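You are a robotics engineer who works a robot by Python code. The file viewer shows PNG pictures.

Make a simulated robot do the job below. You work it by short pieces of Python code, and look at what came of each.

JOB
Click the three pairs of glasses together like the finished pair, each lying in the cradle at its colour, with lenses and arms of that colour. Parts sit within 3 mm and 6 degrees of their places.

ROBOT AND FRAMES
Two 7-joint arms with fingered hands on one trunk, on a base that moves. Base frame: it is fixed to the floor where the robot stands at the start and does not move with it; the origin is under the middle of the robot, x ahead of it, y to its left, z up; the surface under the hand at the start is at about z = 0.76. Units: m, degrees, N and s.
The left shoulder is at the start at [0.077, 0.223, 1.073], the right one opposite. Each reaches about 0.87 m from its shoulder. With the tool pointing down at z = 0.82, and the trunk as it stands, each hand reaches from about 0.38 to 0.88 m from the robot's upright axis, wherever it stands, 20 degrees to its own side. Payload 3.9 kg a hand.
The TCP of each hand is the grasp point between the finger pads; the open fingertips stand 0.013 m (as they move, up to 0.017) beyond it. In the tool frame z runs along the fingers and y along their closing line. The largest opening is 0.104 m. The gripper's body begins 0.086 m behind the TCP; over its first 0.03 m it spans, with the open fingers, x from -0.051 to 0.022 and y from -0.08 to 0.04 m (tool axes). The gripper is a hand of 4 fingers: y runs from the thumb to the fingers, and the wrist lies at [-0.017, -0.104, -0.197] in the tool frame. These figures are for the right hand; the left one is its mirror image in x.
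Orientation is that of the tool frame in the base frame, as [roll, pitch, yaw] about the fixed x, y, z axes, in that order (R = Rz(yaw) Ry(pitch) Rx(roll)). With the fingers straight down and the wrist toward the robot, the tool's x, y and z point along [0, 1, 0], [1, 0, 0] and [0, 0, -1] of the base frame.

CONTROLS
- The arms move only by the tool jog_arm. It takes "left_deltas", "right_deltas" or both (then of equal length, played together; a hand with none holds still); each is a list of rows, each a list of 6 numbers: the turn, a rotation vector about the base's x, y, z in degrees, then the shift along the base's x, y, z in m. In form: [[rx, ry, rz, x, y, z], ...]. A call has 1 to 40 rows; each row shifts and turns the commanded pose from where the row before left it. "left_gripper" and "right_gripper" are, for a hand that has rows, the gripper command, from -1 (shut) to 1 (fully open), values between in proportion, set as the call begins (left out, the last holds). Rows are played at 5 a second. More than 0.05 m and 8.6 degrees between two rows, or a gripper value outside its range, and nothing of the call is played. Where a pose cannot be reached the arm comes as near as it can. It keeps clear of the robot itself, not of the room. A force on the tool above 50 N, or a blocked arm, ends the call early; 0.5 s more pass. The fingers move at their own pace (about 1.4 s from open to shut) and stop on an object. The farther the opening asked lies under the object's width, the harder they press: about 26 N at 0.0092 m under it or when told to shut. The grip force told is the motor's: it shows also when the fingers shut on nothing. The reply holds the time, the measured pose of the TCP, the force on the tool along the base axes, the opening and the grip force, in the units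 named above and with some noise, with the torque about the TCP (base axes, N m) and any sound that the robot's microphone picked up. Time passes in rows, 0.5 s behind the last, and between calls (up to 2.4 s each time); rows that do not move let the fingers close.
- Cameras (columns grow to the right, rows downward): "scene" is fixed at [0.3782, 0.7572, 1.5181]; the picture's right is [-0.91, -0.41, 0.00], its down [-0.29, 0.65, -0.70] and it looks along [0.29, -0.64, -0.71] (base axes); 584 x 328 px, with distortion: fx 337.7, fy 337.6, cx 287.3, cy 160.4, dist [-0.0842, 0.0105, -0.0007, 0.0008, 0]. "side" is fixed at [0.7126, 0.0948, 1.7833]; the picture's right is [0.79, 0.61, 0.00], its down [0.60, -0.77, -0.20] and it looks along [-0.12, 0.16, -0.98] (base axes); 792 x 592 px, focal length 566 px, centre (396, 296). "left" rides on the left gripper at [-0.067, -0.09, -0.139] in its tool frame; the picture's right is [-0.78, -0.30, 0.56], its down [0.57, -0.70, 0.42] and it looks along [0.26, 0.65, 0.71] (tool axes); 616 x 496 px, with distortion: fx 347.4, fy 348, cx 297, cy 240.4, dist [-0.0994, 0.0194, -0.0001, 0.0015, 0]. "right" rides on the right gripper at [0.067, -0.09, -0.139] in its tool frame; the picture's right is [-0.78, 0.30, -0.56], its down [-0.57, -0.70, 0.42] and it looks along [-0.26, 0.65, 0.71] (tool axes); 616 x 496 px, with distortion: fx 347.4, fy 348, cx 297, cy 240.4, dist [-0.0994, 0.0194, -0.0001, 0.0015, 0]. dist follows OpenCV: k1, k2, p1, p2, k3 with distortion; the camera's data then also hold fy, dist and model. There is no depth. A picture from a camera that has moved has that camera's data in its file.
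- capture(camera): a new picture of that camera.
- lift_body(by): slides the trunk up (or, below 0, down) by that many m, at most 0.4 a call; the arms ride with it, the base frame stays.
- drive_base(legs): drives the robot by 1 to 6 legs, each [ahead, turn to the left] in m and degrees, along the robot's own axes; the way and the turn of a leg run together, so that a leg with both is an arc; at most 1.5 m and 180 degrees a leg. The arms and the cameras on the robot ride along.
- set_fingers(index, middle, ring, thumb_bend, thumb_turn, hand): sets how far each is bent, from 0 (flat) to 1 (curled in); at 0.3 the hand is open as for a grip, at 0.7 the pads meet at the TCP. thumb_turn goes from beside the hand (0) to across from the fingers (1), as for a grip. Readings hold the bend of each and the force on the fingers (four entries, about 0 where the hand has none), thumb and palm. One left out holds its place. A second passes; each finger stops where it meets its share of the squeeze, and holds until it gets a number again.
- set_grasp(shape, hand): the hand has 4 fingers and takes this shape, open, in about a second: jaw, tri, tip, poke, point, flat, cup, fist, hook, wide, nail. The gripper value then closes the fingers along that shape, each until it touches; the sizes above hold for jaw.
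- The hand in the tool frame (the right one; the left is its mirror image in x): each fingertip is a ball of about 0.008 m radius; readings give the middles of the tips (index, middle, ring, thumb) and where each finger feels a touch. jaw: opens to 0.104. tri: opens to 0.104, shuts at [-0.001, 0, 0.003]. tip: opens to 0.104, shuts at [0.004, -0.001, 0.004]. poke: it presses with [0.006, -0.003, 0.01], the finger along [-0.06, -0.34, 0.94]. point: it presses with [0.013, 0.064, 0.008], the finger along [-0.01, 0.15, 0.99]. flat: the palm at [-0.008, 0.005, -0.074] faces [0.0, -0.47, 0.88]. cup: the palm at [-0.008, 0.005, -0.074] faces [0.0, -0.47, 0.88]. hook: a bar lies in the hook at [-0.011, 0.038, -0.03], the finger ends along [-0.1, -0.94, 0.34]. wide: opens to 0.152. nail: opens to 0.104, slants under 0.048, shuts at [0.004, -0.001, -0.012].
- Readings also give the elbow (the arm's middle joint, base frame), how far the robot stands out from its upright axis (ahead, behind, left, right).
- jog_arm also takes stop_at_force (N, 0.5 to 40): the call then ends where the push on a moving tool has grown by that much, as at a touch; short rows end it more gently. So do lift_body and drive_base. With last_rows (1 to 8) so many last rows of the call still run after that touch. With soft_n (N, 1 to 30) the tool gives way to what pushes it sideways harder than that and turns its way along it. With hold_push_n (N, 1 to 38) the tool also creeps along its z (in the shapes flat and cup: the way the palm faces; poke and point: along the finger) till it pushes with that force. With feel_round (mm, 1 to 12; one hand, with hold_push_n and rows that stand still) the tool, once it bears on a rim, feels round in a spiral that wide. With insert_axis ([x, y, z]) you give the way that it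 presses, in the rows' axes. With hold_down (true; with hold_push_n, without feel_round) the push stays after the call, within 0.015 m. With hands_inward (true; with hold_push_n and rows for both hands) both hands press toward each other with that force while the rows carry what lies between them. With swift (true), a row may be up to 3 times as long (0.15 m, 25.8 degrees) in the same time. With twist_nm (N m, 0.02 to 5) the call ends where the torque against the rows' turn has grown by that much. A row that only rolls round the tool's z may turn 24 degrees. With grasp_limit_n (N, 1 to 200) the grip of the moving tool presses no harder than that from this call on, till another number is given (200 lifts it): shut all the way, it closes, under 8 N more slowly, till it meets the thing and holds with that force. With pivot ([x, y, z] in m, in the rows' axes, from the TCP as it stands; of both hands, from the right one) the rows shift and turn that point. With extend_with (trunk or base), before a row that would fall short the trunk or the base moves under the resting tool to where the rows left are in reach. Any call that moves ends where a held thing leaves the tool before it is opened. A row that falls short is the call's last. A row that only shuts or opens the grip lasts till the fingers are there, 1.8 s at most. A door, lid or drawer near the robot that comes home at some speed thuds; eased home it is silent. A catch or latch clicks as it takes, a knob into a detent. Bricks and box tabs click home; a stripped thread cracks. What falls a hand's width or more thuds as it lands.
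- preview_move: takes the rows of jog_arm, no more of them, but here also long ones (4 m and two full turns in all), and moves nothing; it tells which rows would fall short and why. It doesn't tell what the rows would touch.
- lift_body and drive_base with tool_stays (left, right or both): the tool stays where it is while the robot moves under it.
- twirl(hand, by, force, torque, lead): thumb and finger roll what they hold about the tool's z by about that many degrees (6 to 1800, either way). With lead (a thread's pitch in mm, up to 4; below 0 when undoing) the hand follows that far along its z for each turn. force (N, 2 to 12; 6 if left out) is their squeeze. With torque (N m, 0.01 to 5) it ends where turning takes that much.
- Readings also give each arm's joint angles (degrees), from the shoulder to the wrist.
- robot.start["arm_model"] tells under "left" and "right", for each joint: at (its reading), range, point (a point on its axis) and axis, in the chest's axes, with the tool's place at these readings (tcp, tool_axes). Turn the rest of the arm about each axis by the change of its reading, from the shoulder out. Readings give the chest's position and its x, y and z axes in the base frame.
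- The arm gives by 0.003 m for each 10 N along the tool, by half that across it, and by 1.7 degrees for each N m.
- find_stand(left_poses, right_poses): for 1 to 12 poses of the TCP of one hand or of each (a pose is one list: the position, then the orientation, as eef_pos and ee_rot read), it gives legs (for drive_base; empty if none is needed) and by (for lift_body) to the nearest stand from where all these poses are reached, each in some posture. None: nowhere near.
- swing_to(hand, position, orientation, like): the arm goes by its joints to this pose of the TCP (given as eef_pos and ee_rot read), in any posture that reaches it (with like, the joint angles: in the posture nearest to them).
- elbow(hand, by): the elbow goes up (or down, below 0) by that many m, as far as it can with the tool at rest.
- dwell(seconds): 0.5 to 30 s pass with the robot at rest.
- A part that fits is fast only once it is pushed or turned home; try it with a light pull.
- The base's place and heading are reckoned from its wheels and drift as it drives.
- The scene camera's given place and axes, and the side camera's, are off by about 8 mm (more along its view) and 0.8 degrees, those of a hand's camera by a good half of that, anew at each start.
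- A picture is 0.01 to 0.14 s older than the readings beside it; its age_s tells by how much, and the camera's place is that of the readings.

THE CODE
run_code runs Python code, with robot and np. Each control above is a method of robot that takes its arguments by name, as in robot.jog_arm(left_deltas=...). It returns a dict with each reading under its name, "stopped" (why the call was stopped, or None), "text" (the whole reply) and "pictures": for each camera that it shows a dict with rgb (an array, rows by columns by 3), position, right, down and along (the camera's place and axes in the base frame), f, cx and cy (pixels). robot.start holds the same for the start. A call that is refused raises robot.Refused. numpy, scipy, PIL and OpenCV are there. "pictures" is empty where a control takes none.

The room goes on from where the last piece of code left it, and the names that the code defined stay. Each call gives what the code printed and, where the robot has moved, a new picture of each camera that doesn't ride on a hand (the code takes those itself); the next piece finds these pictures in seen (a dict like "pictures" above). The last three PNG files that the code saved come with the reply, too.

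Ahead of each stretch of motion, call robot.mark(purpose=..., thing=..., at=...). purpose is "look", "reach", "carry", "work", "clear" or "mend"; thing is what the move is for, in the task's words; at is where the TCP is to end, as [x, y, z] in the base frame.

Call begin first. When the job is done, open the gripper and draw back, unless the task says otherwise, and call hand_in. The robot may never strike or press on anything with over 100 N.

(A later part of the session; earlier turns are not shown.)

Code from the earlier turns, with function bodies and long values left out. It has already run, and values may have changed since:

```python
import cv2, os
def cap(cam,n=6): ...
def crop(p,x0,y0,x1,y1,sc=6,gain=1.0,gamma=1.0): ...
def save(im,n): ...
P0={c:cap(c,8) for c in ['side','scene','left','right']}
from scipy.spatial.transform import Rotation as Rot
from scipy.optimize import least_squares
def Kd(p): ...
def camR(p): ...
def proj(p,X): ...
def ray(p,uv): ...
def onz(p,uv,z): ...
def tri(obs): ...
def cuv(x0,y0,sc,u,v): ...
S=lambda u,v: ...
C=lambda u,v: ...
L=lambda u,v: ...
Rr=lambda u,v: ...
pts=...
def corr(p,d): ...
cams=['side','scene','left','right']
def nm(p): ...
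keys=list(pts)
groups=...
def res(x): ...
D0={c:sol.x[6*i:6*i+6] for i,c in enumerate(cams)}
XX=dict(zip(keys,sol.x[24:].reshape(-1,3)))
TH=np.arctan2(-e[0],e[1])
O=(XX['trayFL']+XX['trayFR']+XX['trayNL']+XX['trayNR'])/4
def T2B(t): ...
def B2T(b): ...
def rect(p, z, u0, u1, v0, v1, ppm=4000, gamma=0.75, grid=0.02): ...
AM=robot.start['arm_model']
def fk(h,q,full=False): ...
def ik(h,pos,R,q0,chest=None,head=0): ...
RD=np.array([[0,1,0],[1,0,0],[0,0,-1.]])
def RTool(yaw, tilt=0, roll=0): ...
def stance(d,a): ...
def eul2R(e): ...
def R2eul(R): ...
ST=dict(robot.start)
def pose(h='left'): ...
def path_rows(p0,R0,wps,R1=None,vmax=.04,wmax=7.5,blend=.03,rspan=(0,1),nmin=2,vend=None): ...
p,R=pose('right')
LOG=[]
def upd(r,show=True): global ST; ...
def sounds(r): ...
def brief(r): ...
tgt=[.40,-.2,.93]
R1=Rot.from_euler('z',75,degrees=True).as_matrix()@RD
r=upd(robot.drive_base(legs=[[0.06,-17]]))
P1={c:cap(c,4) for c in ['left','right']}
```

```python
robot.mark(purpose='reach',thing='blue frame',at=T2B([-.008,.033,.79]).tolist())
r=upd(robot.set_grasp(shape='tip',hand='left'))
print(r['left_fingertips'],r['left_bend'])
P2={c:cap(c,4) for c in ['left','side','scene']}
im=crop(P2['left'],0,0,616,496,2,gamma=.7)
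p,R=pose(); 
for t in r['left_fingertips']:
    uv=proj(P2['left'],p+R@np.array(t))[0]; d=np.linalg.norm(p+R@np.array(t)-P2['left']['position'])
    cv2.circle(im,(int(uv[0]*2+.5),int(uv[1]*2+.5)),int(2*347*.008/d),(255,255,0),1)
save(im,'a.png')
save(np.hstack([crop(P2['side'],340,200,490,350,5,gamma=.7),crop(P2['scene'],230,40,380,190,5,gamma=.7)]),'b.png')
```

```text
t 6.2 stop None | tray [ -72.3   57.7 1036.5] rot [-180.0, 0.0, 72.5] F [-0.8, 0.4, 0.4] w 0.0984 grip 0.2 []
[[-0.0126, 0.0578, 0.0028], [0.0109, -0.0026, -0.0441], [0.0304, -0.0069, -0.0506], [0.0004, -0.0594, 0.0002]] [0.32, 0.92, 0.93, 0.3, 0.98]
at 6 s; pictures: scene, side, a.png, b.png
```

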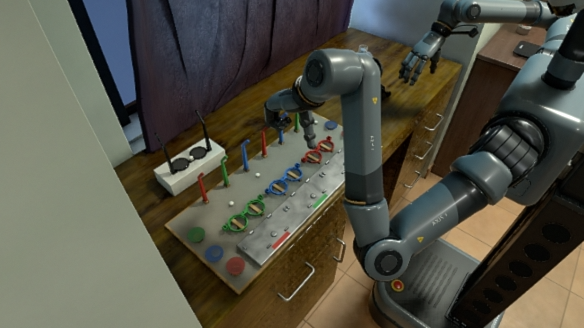

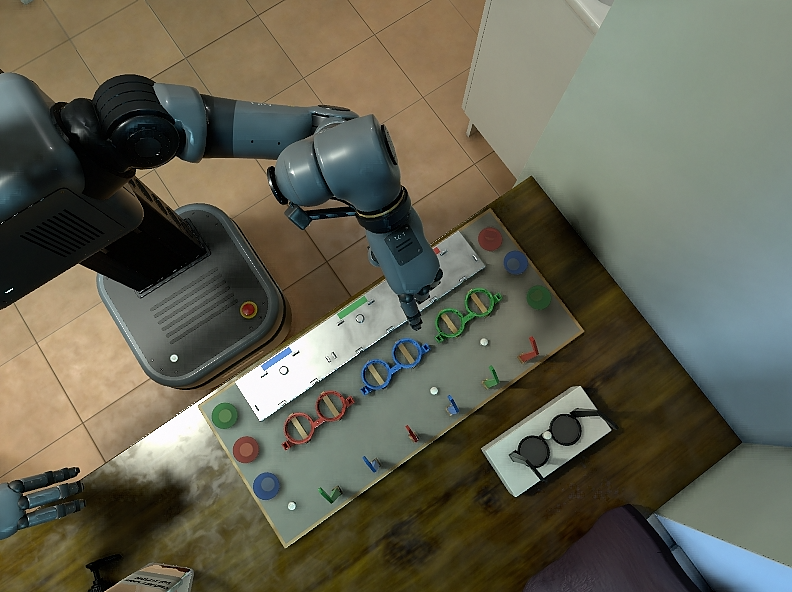

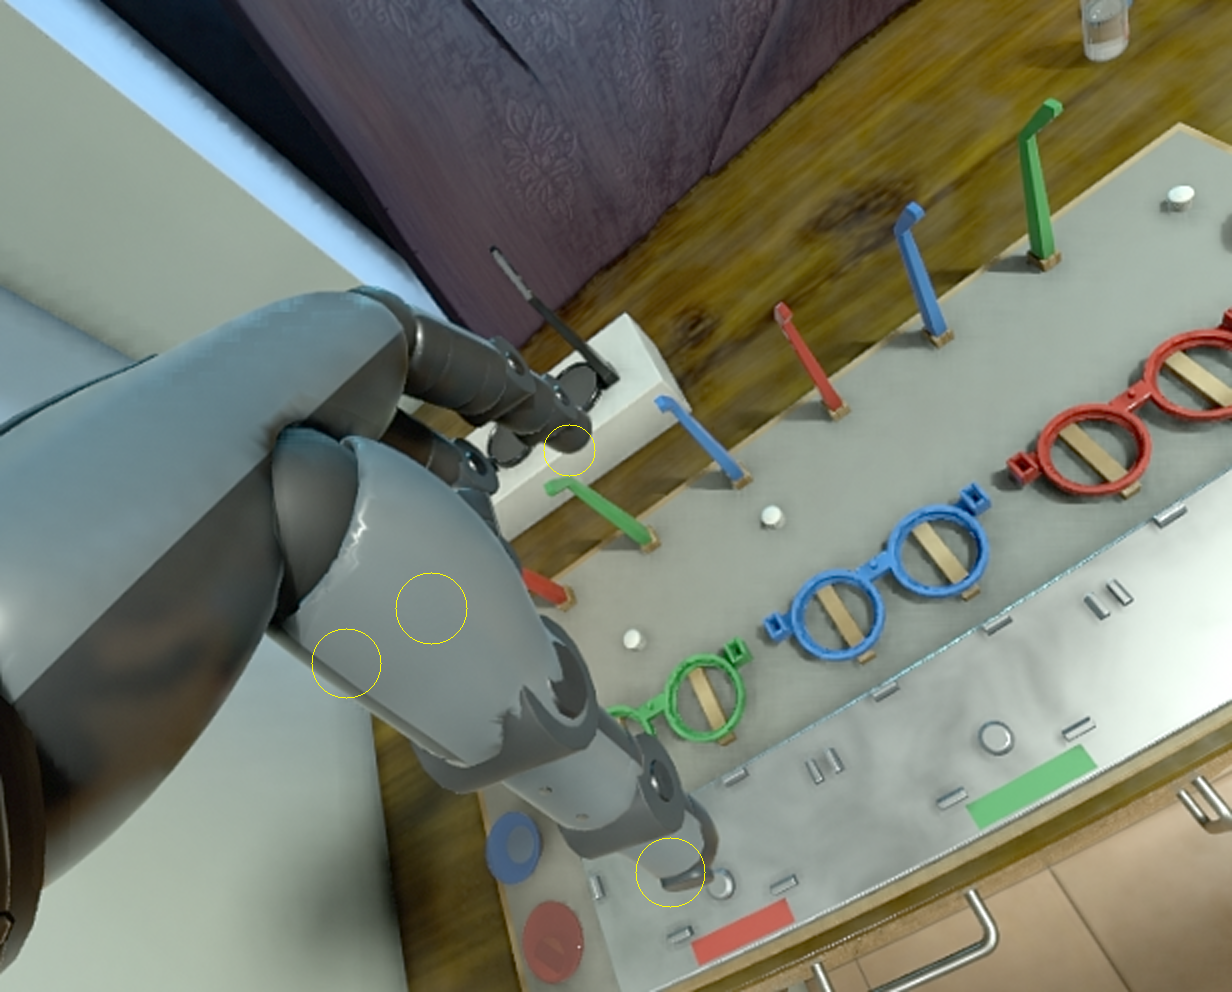

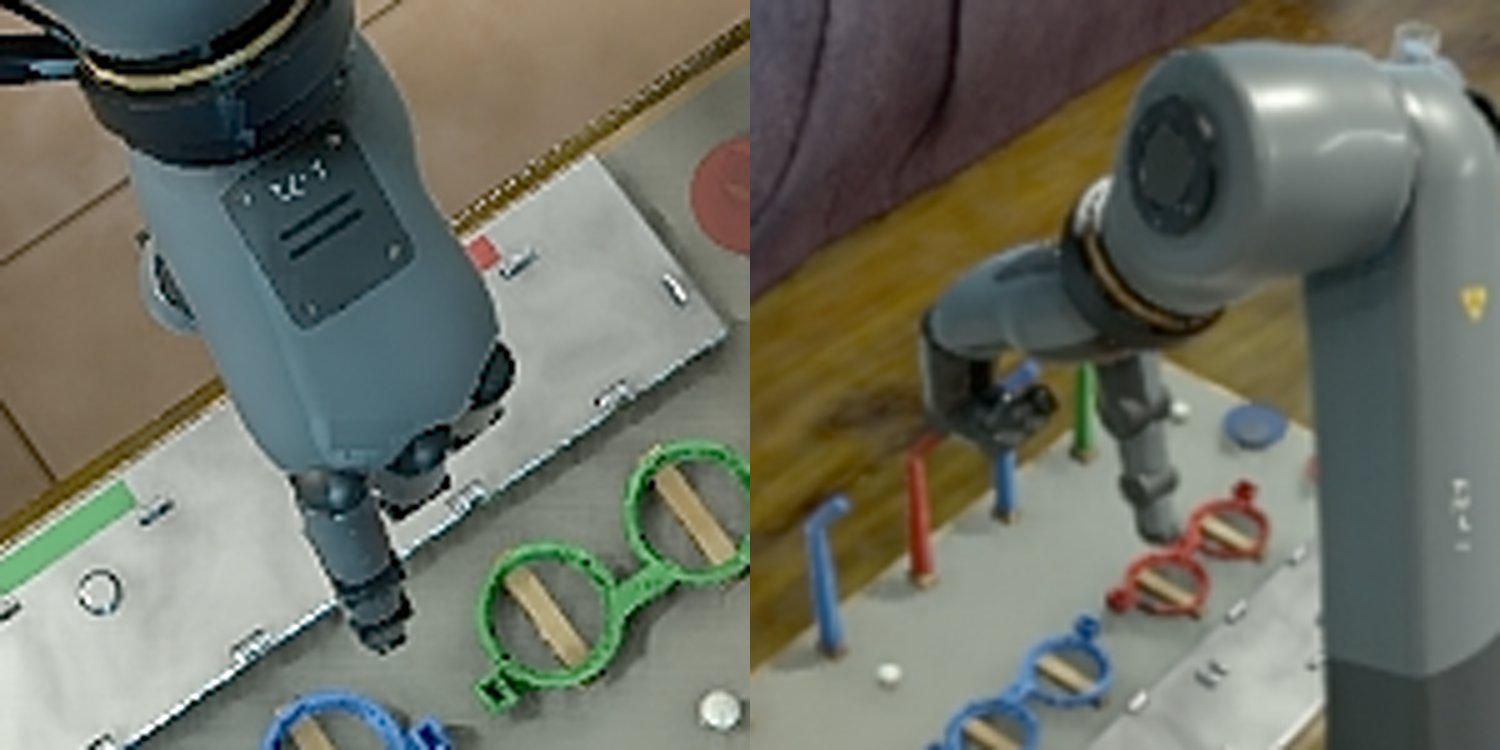

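```python
def G(w): return float(np.clip(2*w/0.104-1,-1,1))
def mm(*t): return T2B(np.array(t,float)/1000)
def go(wps,R1=None,w=None,show=True,kw=None,**k):
    p,R=pose(); rows=path_rows(p,R,wps,R1,**k)
    a=dict(left_deltas=rows); 
    if w is not None: a['left_gripper']=G(w)
    if kw: a.update(kw)
    return upd(robot.jog_arm(**a),show)
VIEWS=[]
def view(name,n=4):
    p=cap('left',n); p['name']=name; p['st']={k:v for k,v in ST.items() if k!='pictures'}; VIEWS.append(p); return p
P2['left']['name']='afterdrive'; P2['left']['st']=LOG[-1]; VIEWS.append(P2['left'])
R1=RTool(-41)
tg=mm(-8,33,850)-R1@np.array([-.005,0,0])
r=go([mm(-30,35,920),tg],R1,w=.068,rspan=(0,.8))
print(r['left_fingertips'],r['left_joint angles'],tg,r['left_eef_pos'],R2eul(R1))
V=view('hoverB')
def drawtips(im,V,sc,x0=0,y0=0,idx=(0,3)):
    st=V['st']; p=np.array(st['left_eef_pos']); R=eul2R(st['left_ee_rot'])
    for i in idx:
        X=p+R@np.array(st['left_fingertips'][i]); uv=(proj(V,X)[0]-[x0,y0]+.5)*sc; d=np.linalg.norm(X-V['position'])
        cv2.circle(im,(int(uv[0]),int(uv[1])),int(sc*347*.008/d),(255,255,0),1)
    return im
save(drawtips(crop(V,0,0,616,496,2.5,gamma=.7),V,2.5),'a.png')
```

```text
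t 9.2 stop None | tray [ -3.6  37.1 851.2] rot [180.0, -0.1, 32.1] F [0.6, 1.0, -0.1] w 0.0712 grip 0.0 ["left joints allow a turn about the tool's z of: [160.0, -100.0]"]
[[-0.0104, 0.0412, 0.0052], [0.0112, -0.0026, -0.0468], [0.0302, -0.0065, -0.0534], [0.0002, -0.0438, 0.0032]] [8.0, 51.7, 11.5, 111.8, 73.3, -85.6, -22.9] [0.6727 0.1924 0.85  ] [0.6739, 0.1923, 0.8512] [180.       0.      31.9561]
at 9 s; pictures: scene, side, a.png
```

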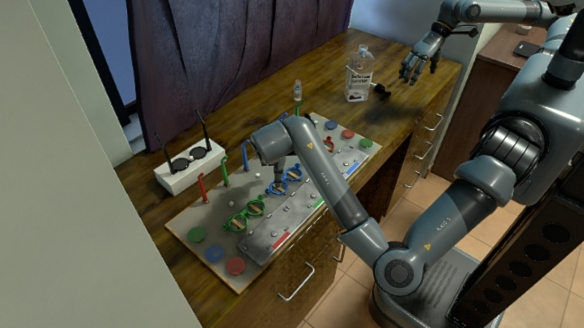

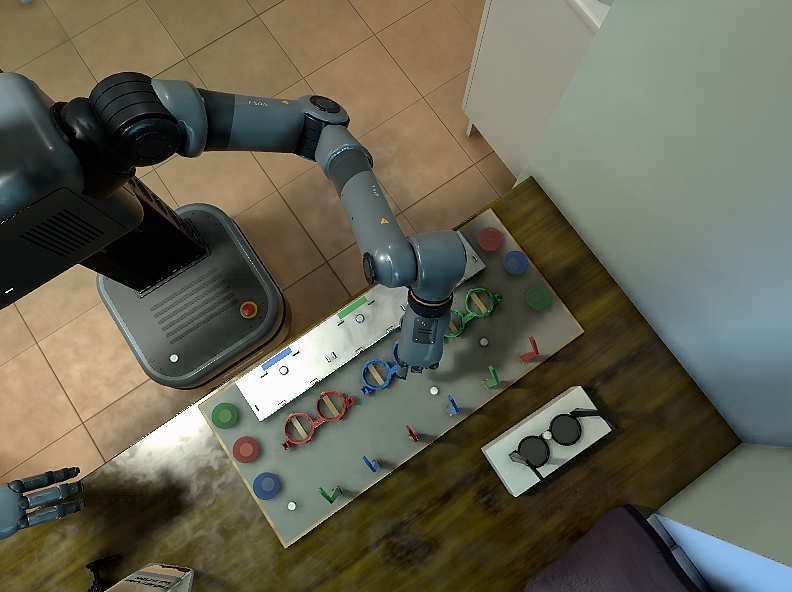

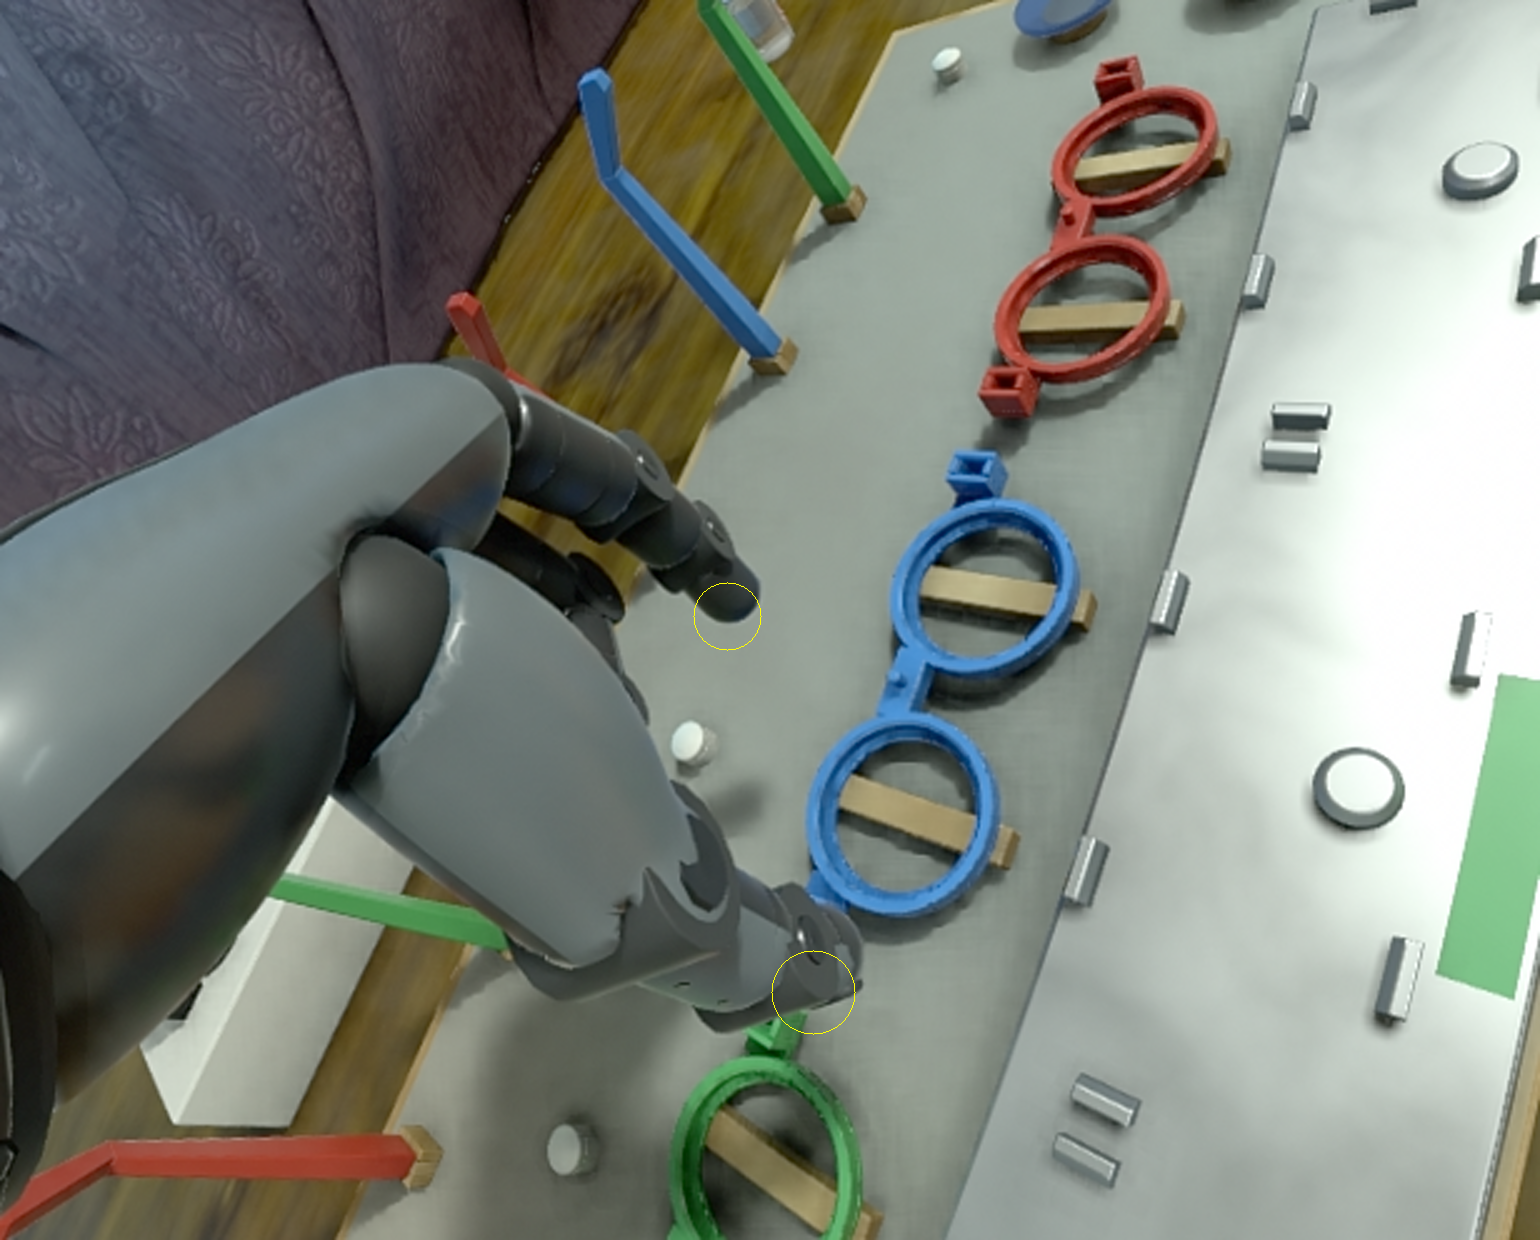

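```python
from scipy.ndimage import map_coordinates
# ---- model in tray frame (mm; z absolute = zt + height) ----
MOD=dict(zt=773.4,hp=15.,su=-130.,sw=5.5,sl=30.,pitch=161.5,lr=22.5,hl=11.,tl=3.,ro=27.,ri=20.3,hb=5.,hf=5.5,rs=33.,
  pu0=-137.5,pu1=-55.,pv=242.,tu=142.,tv=320.5)
LENS={'LG':(46.5,286.8),'LB':(-29.2,292.4),'LR':(-91.8,280.8),'RG':(-98.9,-286.9),'RR':(-29.9,-286.6),'RB':(40.6,-290.1)}
for k,v in LENS.items(): MOD['l'+k+'u'],MOD['l'+k+'v']=v
for k,v in {'G':161.5,'B':0,'R':-161.5}.items(): MOD['f'+k+'u']=-8.; MOD['f'+k+'v']=v; MOD['f'+k+'a']=0.
def seg(a,b,n,m=0.12):
    a,b=np.array(a,float),np.array(b,float); t=np.linspace(m,1-m,n)[:,None]; d=(b-a)/np.linalg.norm(b-a)
    return a+t*(b-a),np.tile(d,(n,1))
def circ(c,r,z0,z1,cam,angs,inner=False):
    a=np.radians(angs); n=np.c_[np.cos(a),np.sin(a)]; xy=np.array(c)+r*n
    far=((xy-cam[:2])*n).sum(1)>0
    z=np.where(far!=inner,z1,z0)
    return np.c_[xy,z],np.c_[-n[:,1],n[:,0],0*a]
def contours(M,cam,names):
    out={}; zp=M['zt']+M['hp']
    for nme in names:
        k=nme[0]
        if k=='s':
            v={'R':1,'G':0,'B':-1}[nme[1]]*M['pitch']; u0,u1=M['su']-M['sw'],M['su']+M['sw']; v0,v1=v-M['sl'],v+M['sl']
            L_=[seg([u1,v0,zp],[u1,v1,zp],10,.06),seg([u1,v1,zp],[u0,v1,zp],4,.25),seg([u0,v1,zp],[u0,v0,zp],6,.06),seg([u0,v0,zp],[u1,v0,zp],4,.25)]
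        elif k=='l':
            z=M['zt']+M['hl']; L_=[circ([M[nme+'u'],M[nme+'v']],M['lr'],z-M['tl'],z,cam,np.arange(5,360,15))]
        elif k in 'fc':
            z=M['zt']+(M['hb'] if k=='f' else M['hp']); a=M[nme+'a']; L_=[]
            for s in (1,-1):
                c=np.array([M[nme+'u'],M[nme+'v']])+s*M['rs']*np.array([-np.sin(np.radians(a)),np.cos(np.radians(a))])
                L_.append(circ(c,M['ro'],z,z+M['hf'],cam,a+np.array([-45,-35,-25,-15,0,15,25,35,45,105,115,125,135,145,155,205,215,225,235,245])))
                L_.append(circ(c,M['ri'],z,z+M.get('hi',2.),cam,a+np.array([35,50,65,80,95,110,125,140,220,235,250,265,280,295,310,325]),True))
        out[nme]=(np.vstack([l[0] for l in L_]),np.vstack([l[1] for l in L_]))
    return out
def chroma(rgb,c):
    f=rgb.astype(np.float32); r,g,b=f[...,0],f[...,1],f[...,2]
    return {'R':r-(g+b)/2,'G':g-(r+b)/2,'B':b-(r+g)/2}[c]
def edge_search(img,uv,nrm,sign,rng=4,mincon=12):
    # sign=+1: value falls along the normal
    s=np.arange(-rng-2.5,rng+2.51,.25); P=uv[:,None,:]+s[None,:,None]*nrm[:,None,:]
    tg=np.c_[-nrm[:,1],nrm[:,0]]
    pr=np.mean([map_coordinates(img,[P[...,1]+o*tg[:,None,1],P[...,0]+o*tg[:,None,0]],order=1,mode='nearest') for o in (-.8,0,.8)],0)
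    d=(pr[:,:-8]-pr[:,8:])*np.reshape(sign,(-1,1)); sc=s[4:-4]
    w=np.exp(-.5*(sc/(rng*1.2))**2); i=np.argmax((d*w)[:,6:-6],1)+6; n=np.arange(len(uv))
    off=np.zeros(len(uv))
    for j in n:
        seg_=np.clip(d[j,i[j]-6:i[j]+7]-.4*d[j,i[j]],0,None); off[j]=(seg_*sc[i[j]-6:i[j]+7]).sum()/max(seg_.sum(),1e-6)
    H,W=img.shape
    ok=(d[n,i]>mincon)&(uv[:,0]>4)&(uv[:,0]<W-5)&(uv[:,1]>4)&(uv[:,1]<H-5)&(np.abs(off)<rng-.2)
    return uv+off[:,None]*nrm,ok
def traycam(p,d,tp):
    """camera p corrected by d, expressed in the tray frame (mm); tp=(x,y,yaw) of the tray in the readings' frame"""
    q=corr(p,d); Rz=Rot.from_euler('z',tp[2]).as_matrix()
    q['position']=(q['position']-[tp[0],tp[1],0])@Rz*1000
    for k in ('right','down','along'): q[k]=q[k]@Rz
    return q
def measure(q,M,names,rng=4):
    out={}
    for nme,(X,Tn) in contours(M,q['position'],names).items():
        front=(X-q['position'])@q['along']>.45*np.linalg.norm(X-q['position'],axis=1)
        uv=proj(q,X); t=proj(q,X+.1*Tn)-uv; t/=np.linalg.norm(t,axis=1,keepdims=True); nr=np.c_[t[:,1],-t[:,0]]
        no=proj(q,X+.1*np.c_[Tn[:,1],-Tn[:,0],0*Tn[:,0]])-uv; nr*=np.sign((nr*no).sum(1))[:,None]
        sg=np.ones(len(X))
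        if nme[0] in 'fc': sg=np.tile(np.r_[np.ones(20),-np.ones(16)],2)
        uv[~front]=-100
        e,ok=edge_search(chroma(q['rgb'],nme[-1]),uv,nr,sg,rng); 
        if ok.sum()>=4: out[nme]=(e,nr,ok)
    return out
def overlay(q,M,names,sc=2.5,meas=None,box=None):
    box=box or (0,0,q['rgb'].shape[1],q['rgb'].shape[0]); im=crop(q,*box,sc,gamma=.75)
    def pt(uv,c):
        for a in uv:
            a=(a-box[:2]+.5)*sc
            if np.abs(a).max()<5000: cv2.circle(im,(int(a[0]),int(a[1])),1,c,-1)
    for nme,(X,Tn) in contours(M,q['position'],names).items(): pt(proj(q,X),(255,255,0))
    if meas:
        for e,nr,ok in meas.values(): pt(e[ok],(255,0,255))
    return im
ALL=['sR','sG','sB','fG','fB','fR']+['l'+k for k in LENS]
TP0=np.array([O[0],O[1],TH]); TP1=TP0.copy()
q=traycam(VIEWS[0],D0['left'],TP1); a=overlay(q,MOD,ALL,1.5)
q=traycam(VIEWS[1],D0['left'],TP1); b=overlay(q,MOD,ALL,1.5)
save(np.hstack([a,b]),'a.png')
q=traycam(P0['side'],D0['side'],TP0); save(overlay(q,MOD,ALL,4,measure(q,MOD,ALL,2),(190,200,600,540)),'b.png')
```

```text
at 9 s; pictures: a.png, b.png
```

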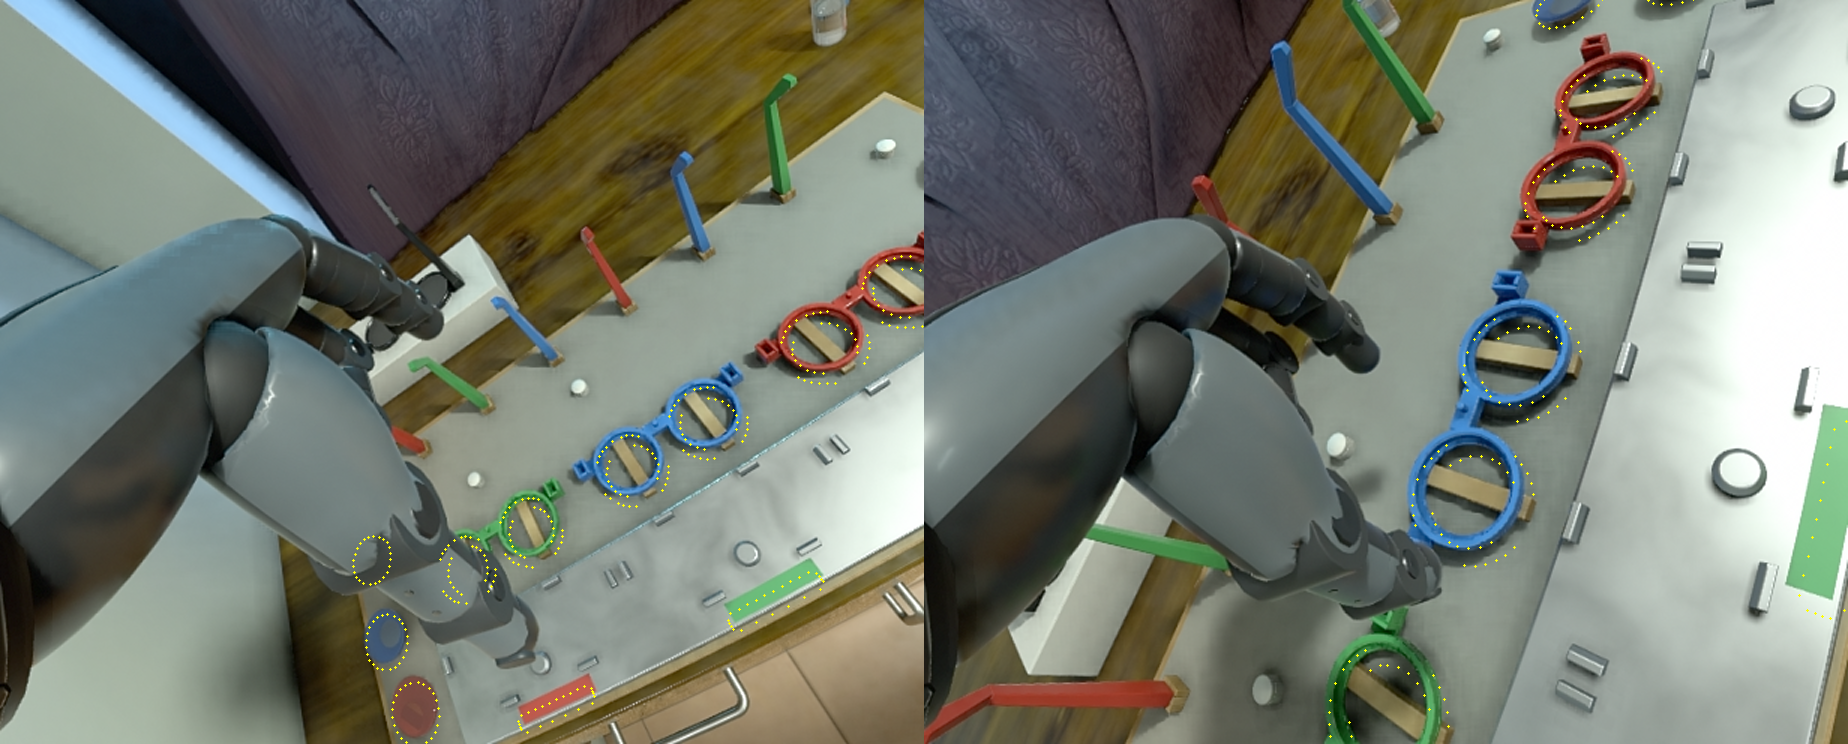

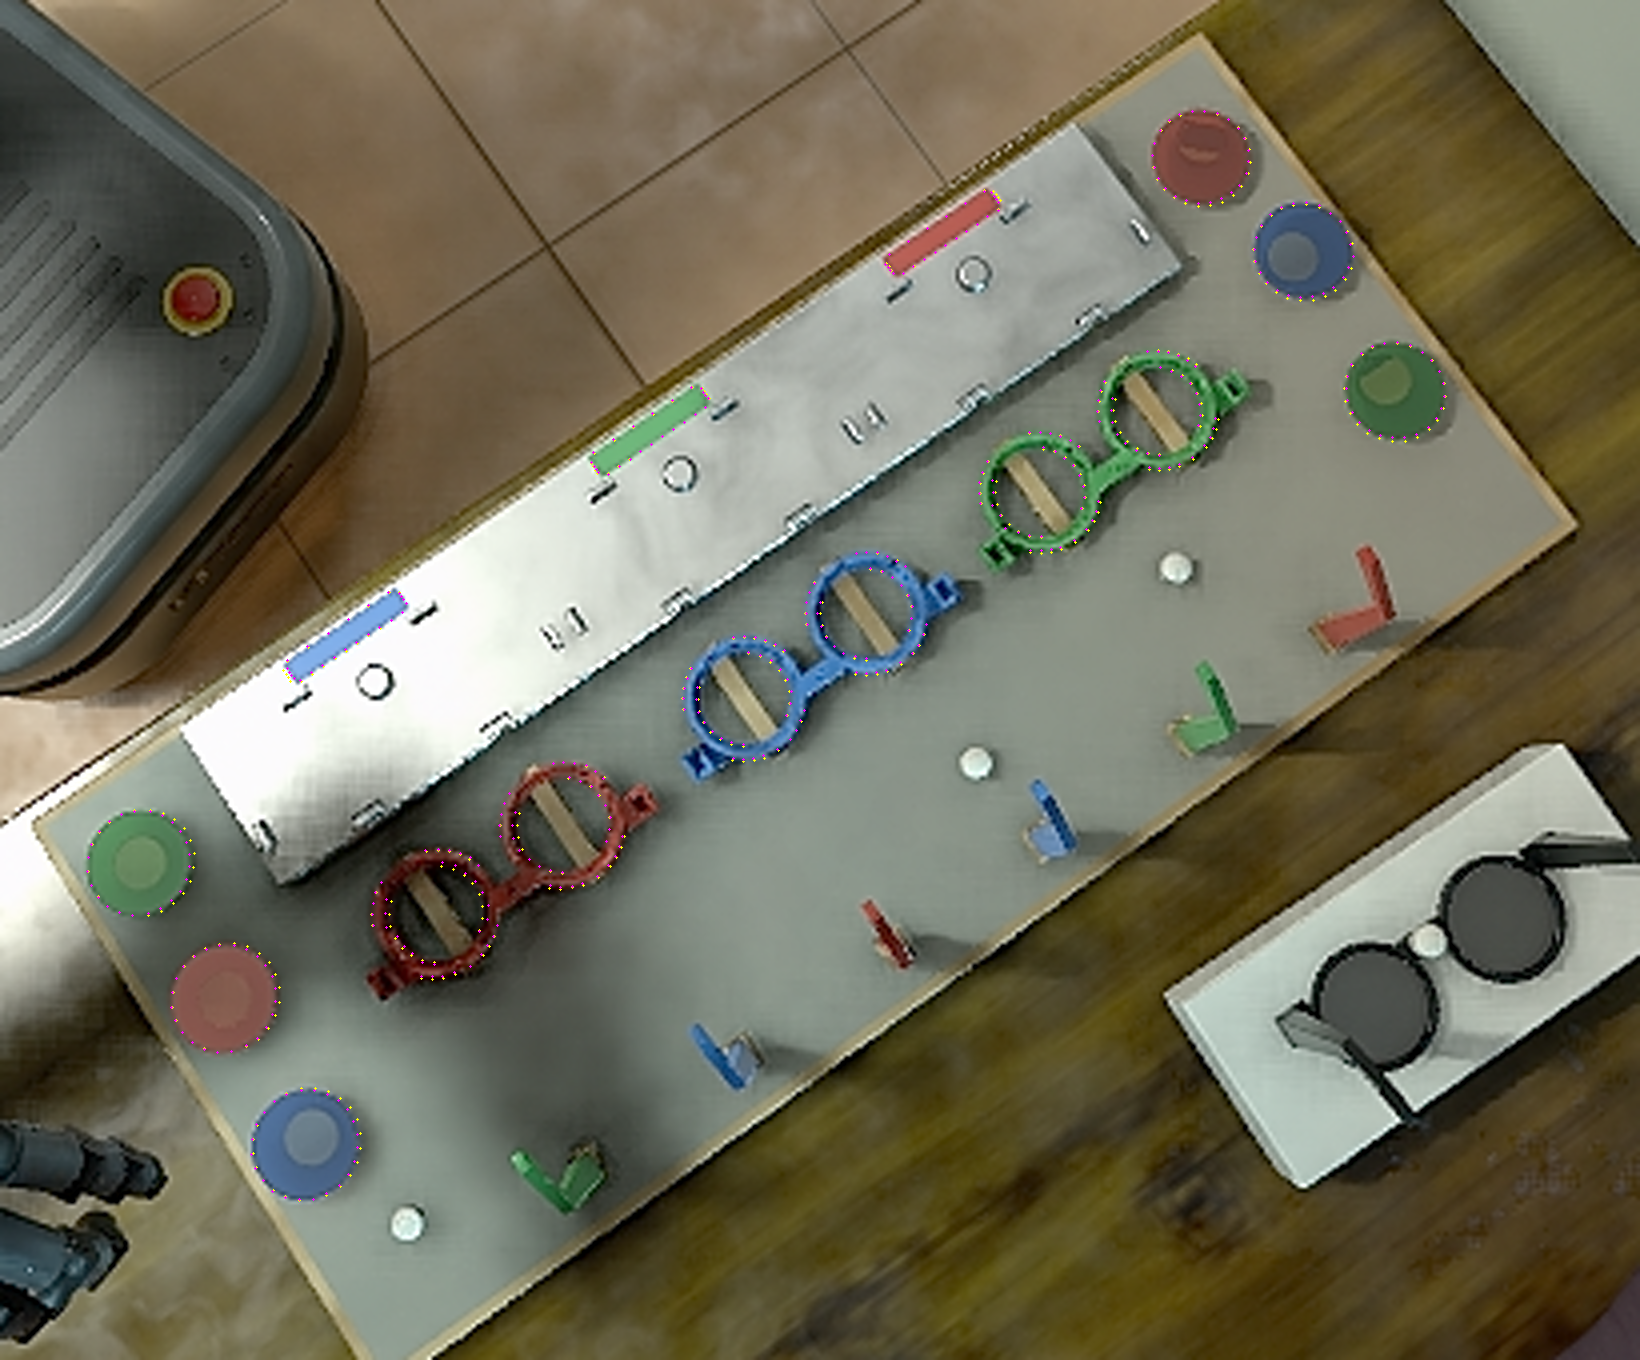

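```python
PT={k:B2T(v)*1000 for k,v in XX.items()}
OBS=[]  # dict(p,cam,ep,names,pts,meas,e)
for c in cams:
    OBS.append(dict(p=P0[c],cam=c,ep=0,names=ALL,pts={k:uv for k in keys for p,uv in pts[k] if p is P0[c]},meas={},e=np.zeros(6)))
f2=lambda sc,d:{k:cuv(0,0,sc,*v) for k,v in d.items()}
OBS.append(dict(p=VIEWS[0],cam='left',ep=1,names=['sR','sG','fG','fB','fR','lLB','lLR'],meas={},e=np.zeros(6),pts=f2(2,dict(w1=(632,638),w2=(770,516),w3=(1181,194),trayFR=(1179,122),tipB3=(662,402),tipR4=(782,310),tipG6=(1053,107),gFL=(966,808),gFR=(1082,745),gNL=(979,827),rFL=(692,945)))))
OBS.append(dict(p=VIEWS[1],cam='left',ep=1,names=['sG','fG','fB','fR'],meas={},e=np.zeros(6),pts=f2(2.5,dict(w1=(566,1149),w2=(690,743),w3=(947,60),trayFR=(892,33),tipR4=(460,301),plateFR=(1318,8),gFL=(1436,973),gFR=(1500,674),gNL=(1513,998)))))
CAL=dict({c:D0[c].copy() for c in cams}); TP=[TP0.copy(),TP1.copy()]
def getpt(k,M,P):
    if k[0] in 'gr' and len(k)==3:
        return np.array([M['su']+(M['sw'] if k[1]=='F' else -M['sw']),(M['pitch'] if k[0]=='r' else 0)+(M['sl'] if k[2]=='L' else -M['sl']),M['zt']+M['hp']])
    X=P[k]
    return X
def ocam(o,C=None,T=None,e=None):
    C=C or CAL; T=T or TP; e=o['e'] if e is None else e
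    return traycam(o['p'],C[o['cam']]+e,T[o['ep']])
def tipres(o,d):
    r=[]
    if 'tips' in o:
        q=corr(o['p'],d); st=o['p']['st']; p=np.array(st['left_eef_pos']); R=eul2R(st['left_ee_rot'])
        for i,uv in o['tips'].items(): r+=list(proj(q,p+R@np.array(st['left_fingertips'][i]))[0]-uv)
    return r
def BA(free,ptfree=True,use=None,tipw=0.,extra=None,camsfree=cams,verbose=True):
    obs=[o for i,o in enumerate(OBS) if use is None or i in use]
    pk=[k for k in PT if ptfree and any(k in o['pts'] for o in obs)]
    hv=[o for o in obs if o['cam'] in('left','right')]
    x0=np.r_[np.concatenate([CAL[c] for c in camsfree]),TP[0],TP[1],[MOD[k]/1000 for k in free],np.ravel([PT[k]/1000 for k in pk]),np.ravel([o['e'] for o in hv])]
    def unpack(x):
        i=0; C=dict(CAL)
        for c in camsfree: C[c]=x[i:i+6]; i+=6
        T=[x[i:i+3],x[i+3:i+6]]; i+=6
        M=dict(MOD); M.update(zip(free,x[i:i+len(free)]*1000)); i+=len(free)
        P=dict(PT); P.update(zip(pk,x[i:i+3*len(pk)].reshape(-1,3)*1000)); i+=3*len(pk)
        return C,T,M,P,x[i:].reshape(-1,6)
    def f(x,det=False):
        C,T,M,P,E=unpack(x); r=[]; rr=[]; j=0
        for o in obs:
            e=np.zeros(6)
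            if o['cam'] in('left','right'): e=E[j]; j+=1
            q=ocam(o,C,T,e); a=[]
            for nme,(X,_) in contours(M,q['position'],list(o['meas'])).items():
                ed,nr,ok=o['meas'][nme]; a.append(((proj(q,X[ok])-ed[ok])*nr[ok]).sum(1)/.4)
            if o['pts']: a.append((proj(q,[getpt(k,M,P) for k in o['pts']])-np.array(list(o['pts'].values()))).ravel()/.6)
            a=np.concatenate(a); rr.append(a); r.append(np.sign(a)*np.sqrt(2*np.log1p(a*a/2)))
            if tipw: r.append(np.array(tipres(o,C[o['cam']]))*tipw)
        for c in camsfree: 
            s=(.008,.8) if c in('side','scene') else (.0045,.45); r+=[C[c][:3]/s[0],np.degrees(C[c][3:])/s[1]]
        r+=[E[:,:3].ravel()/.0003,np.degrees(E[:,3:]).ravel()/.04,(T[1]-T[0])/[.005,.005,.01]]
        r.append(np.array([M[k]-MOD[k] for k in free])/20)
        if ptfree:
            for g,z in ((groups[0],M['zt']),(groups[1],M['zt']+M['hp'])): r.append(np.array([P[k][2]-z for k in g])/.5)
        if extra: r.append(np.atleast_1d(extra(C,T,M,P)))
        return rr if det else np.concatenate(r)
    s=least_squares(f,x0,x_scale=.001,max_nfev=25,diff_step=None)
    C,T,M,P,E=unpack(s.x); CAL.update(C); TP[:]=T; MOD.update(M); PT.update(P)
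    for o,e in zip(hv,E): o['e']=e
    sd=np.sqrt(np.diag(np.linalg.pinv(s.jac.T@s.jac)))
    if verbose:
        for i,c in enumerate(camsfree): print(c,np.round(C[c][:3]*1000,1),np.round(np.degrees(C[c][3:]),2),'sd',np.round(sd[6*i:6*i+3]*1000,1))
        print('TP',[np.round(t*[1000,1000,57.296],2) for t in T]); print({k:round(M[k],2) for k in free})
        print('med res px',[round(float(np.median(np.abs(a)))*.4,2) for a in f(s.x,True)])
        print('view err',np.round(E[:,:3]*1000,1).tolist())
    return s
BA(['zt','hp'])
for it in range(2):
    for o in OBS: o['meas']=measure(ocam(o),MOD,o['names'],3 if o['cam'] in('left','right') else 2)
    FREE=['zt','hp','sw','sl','pitch','lr','hl','tl','ro','ri','hb','hf','rs']+[k for k in MOD if len(k)==4 and k[0]=='l']+[k for k in MOD if len(k)==3 and k[0]=='f']
    BA(FREE)
save(overlay(ocam(OBS[5]),MOD,ALL,3.5,OBS[5]['meas'],(250,0,616,496)),'a.png')
save(drawtips(crop(VIEWS[1],230,180,380,440,5,gamma=.55),corr(VIEWS[1],CAL['left']),5,230,180),'b.png')
```

```text
side [ 1.9 -2.1 -6.8] [-0.07  0.06 -0.46] sd [4.4 4.3 3.7]
scene [-6.6 -4.2  7. ] [0.09 0.02 0.58] sd [4.5 5.  3.4]
left [ 0.   6.2 -2.3] [-0.39 -0.17  0.09] sd [2.  1.8 2.3]
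right [ 0.2  5.2 -2.4] [ 0.15 -0.06 -0.34] sd [2.6 2.6 2.6]
TP [array([663.69, 157.08, -16.69]), array([667.14, 155.54, -16.59])]
{'zt': np.float64(769.53), 'hp': np.float64(14.8)}
med res px [0.1, 0.12, 0.07, 0.08, 0.16, 0.14]
view err [[-0.0, -0.0, -0.0], [0.0, 0.0, -0.0], [0.1, 0.0, 0.0], [-0.1, 0.0, -0.1]]
side [ 2.4 -2.  -8.1] [-0.15  0.1  -0.45] sd [2.9 3.2 3.1]
scene [-2.9 -1.9  4.6] [ 0.26 -0.21  0.7 ] sd [2.6 2.9 2.6]
left [-1.5  5.3 -2.1] [-0.41  0.04 -0.01] sd [1.7 1.5 2.1]
right [-0.2  6.6 -1.1] [ 0.34  0.19 -0.2 ] sd [2.  2.1 2.4]
TP [array([664.58, 155.92, -16.95]), array([667.48, 154.51, -16.82])]
{'zt': np.float64(769.33), 'hp': np.float64(15.69), 'sw': np.float64(5.89), 'sl': np.float64(29.94), 'pitch': np.float64(162.2), 'lr': np.float64(22.01), 'hl': np.float64(12.58), 'tl': np.float64(2.8), 'ro': np.float64(26.4), 'ri': np.float64(20.43), 'hb': np.float64(8.1), 'hf': np.float64(6.77), 'rs': np.float64(32.99), 'lLGu': np.float64(47.71), 'lLGv': np.float64(289.92), 'lLBu': np.float64(-29.01), 'lLBv': np.float64(295.43), 'lLRu': np.float64(-92.07), 'lLRv': np.float64(283.2), 'lRGu': np.float64(-98.62), 'lRGv': np.float64(-290.07), 'lRRu': np.float64(-28.68), 'lRRv': np.float64(-290.04), 'lRBu': np.float64(42.58), 'lRBv': np.float64(-293.04), 'fGu': np.float64(-6.99), 'fGv': np.float64(162.06), 'fGa': np.float64(0.08), 'fBu': np.float64(-6.59), 'fBv': np.float64(0.65), 'fBa': np.float64(0.14), 'fRu': np.float64(-6.74), 'fRv': np.float64(-162.17), 'fRa': np.float64(0.06)}
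med res px [0.14, 0.18, 0.14, 0.13, 0.12, 0.2]
view err [[-0.1, -0.1, -0.1], [-0.0, 0.0, -0.0], [0.2, 0.1, 0.1], [-0.1, 0.0, -0.0]]
side [ 2.2 -1.8 -6.3] [-0.12  0.11 -0.44] sd [2.8 3.  3. ]
scene [-3.1 -2.9  6.3] [ 0.24 -0.19  0.69] sd [2.6 2.9 2.6]
left [-2.   4.7 -2. ] [-0.41  0.06  0.02] sd [1.7 1.5 2.1]
right [-0.5  6.  -1.2] [ 0.39  0.11 -0.17] sd [2.  2.1 2.4]
TP [array([664.46, 156.16, -16.98]), array([667.83, 154.26, -16.87])]
{'zt': np.float64(770.69), 'hp': np.float64(16.02), 'sw': np.float64(5.88), 'sl': np.float64(29.82), 'pitch': np.float64(161.7), 'lr': np.float64(22.19), 'hl': np.float64(12.81), 'tl': np.float64(2.2), 'ro': np.float64(26.28), 'ri': np.float64(20.48), 'hb': np.float64(8.78), 'hf': np.float64(6.6), 'rs': np.float64(32.89), 'lLGu': np.float64(47.14), 'lLGv': np.float64(289.05), 'lLBu': np.float64(-29.39), 'lLBv': np.float64(294.49), 'lLRu': np.float64(-92.16), 'lLRv': np.float64(282.31), 'lRGu': np.float64(-98.6), 'lRGv': np.float64(-289.23), 'lRRu': np.float64(-28.96), 'lRRv': np.float64(-289.05), 'lRBu': np.float64(42.05), 'lRBv': np.float64(-292.23), 'fGu': np.float64(-7.37), 'fGv': np.float64(161.52), 'fGa': np.float64(0.1), 'fBu': np.float64(-6.97), 'fBv': np.float64(0.75), 'fBa': np.float64(0.03), 'fRu': np.float64(-7.14), 'fRv': np.float64(-161.69), 'fRa': np.float64(0.06)}
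med res px [0.14, 0.21, 0.13, 0.12, 0.14, 0.14]
view err [[-0.1, -0.1, -0.1], [-0.0, 0.0, -0.0], [0.2, 0.1, 0.1], [-0.0, 0.0, -0.0]]
at 9 s; pictures: a.png, b.png
```

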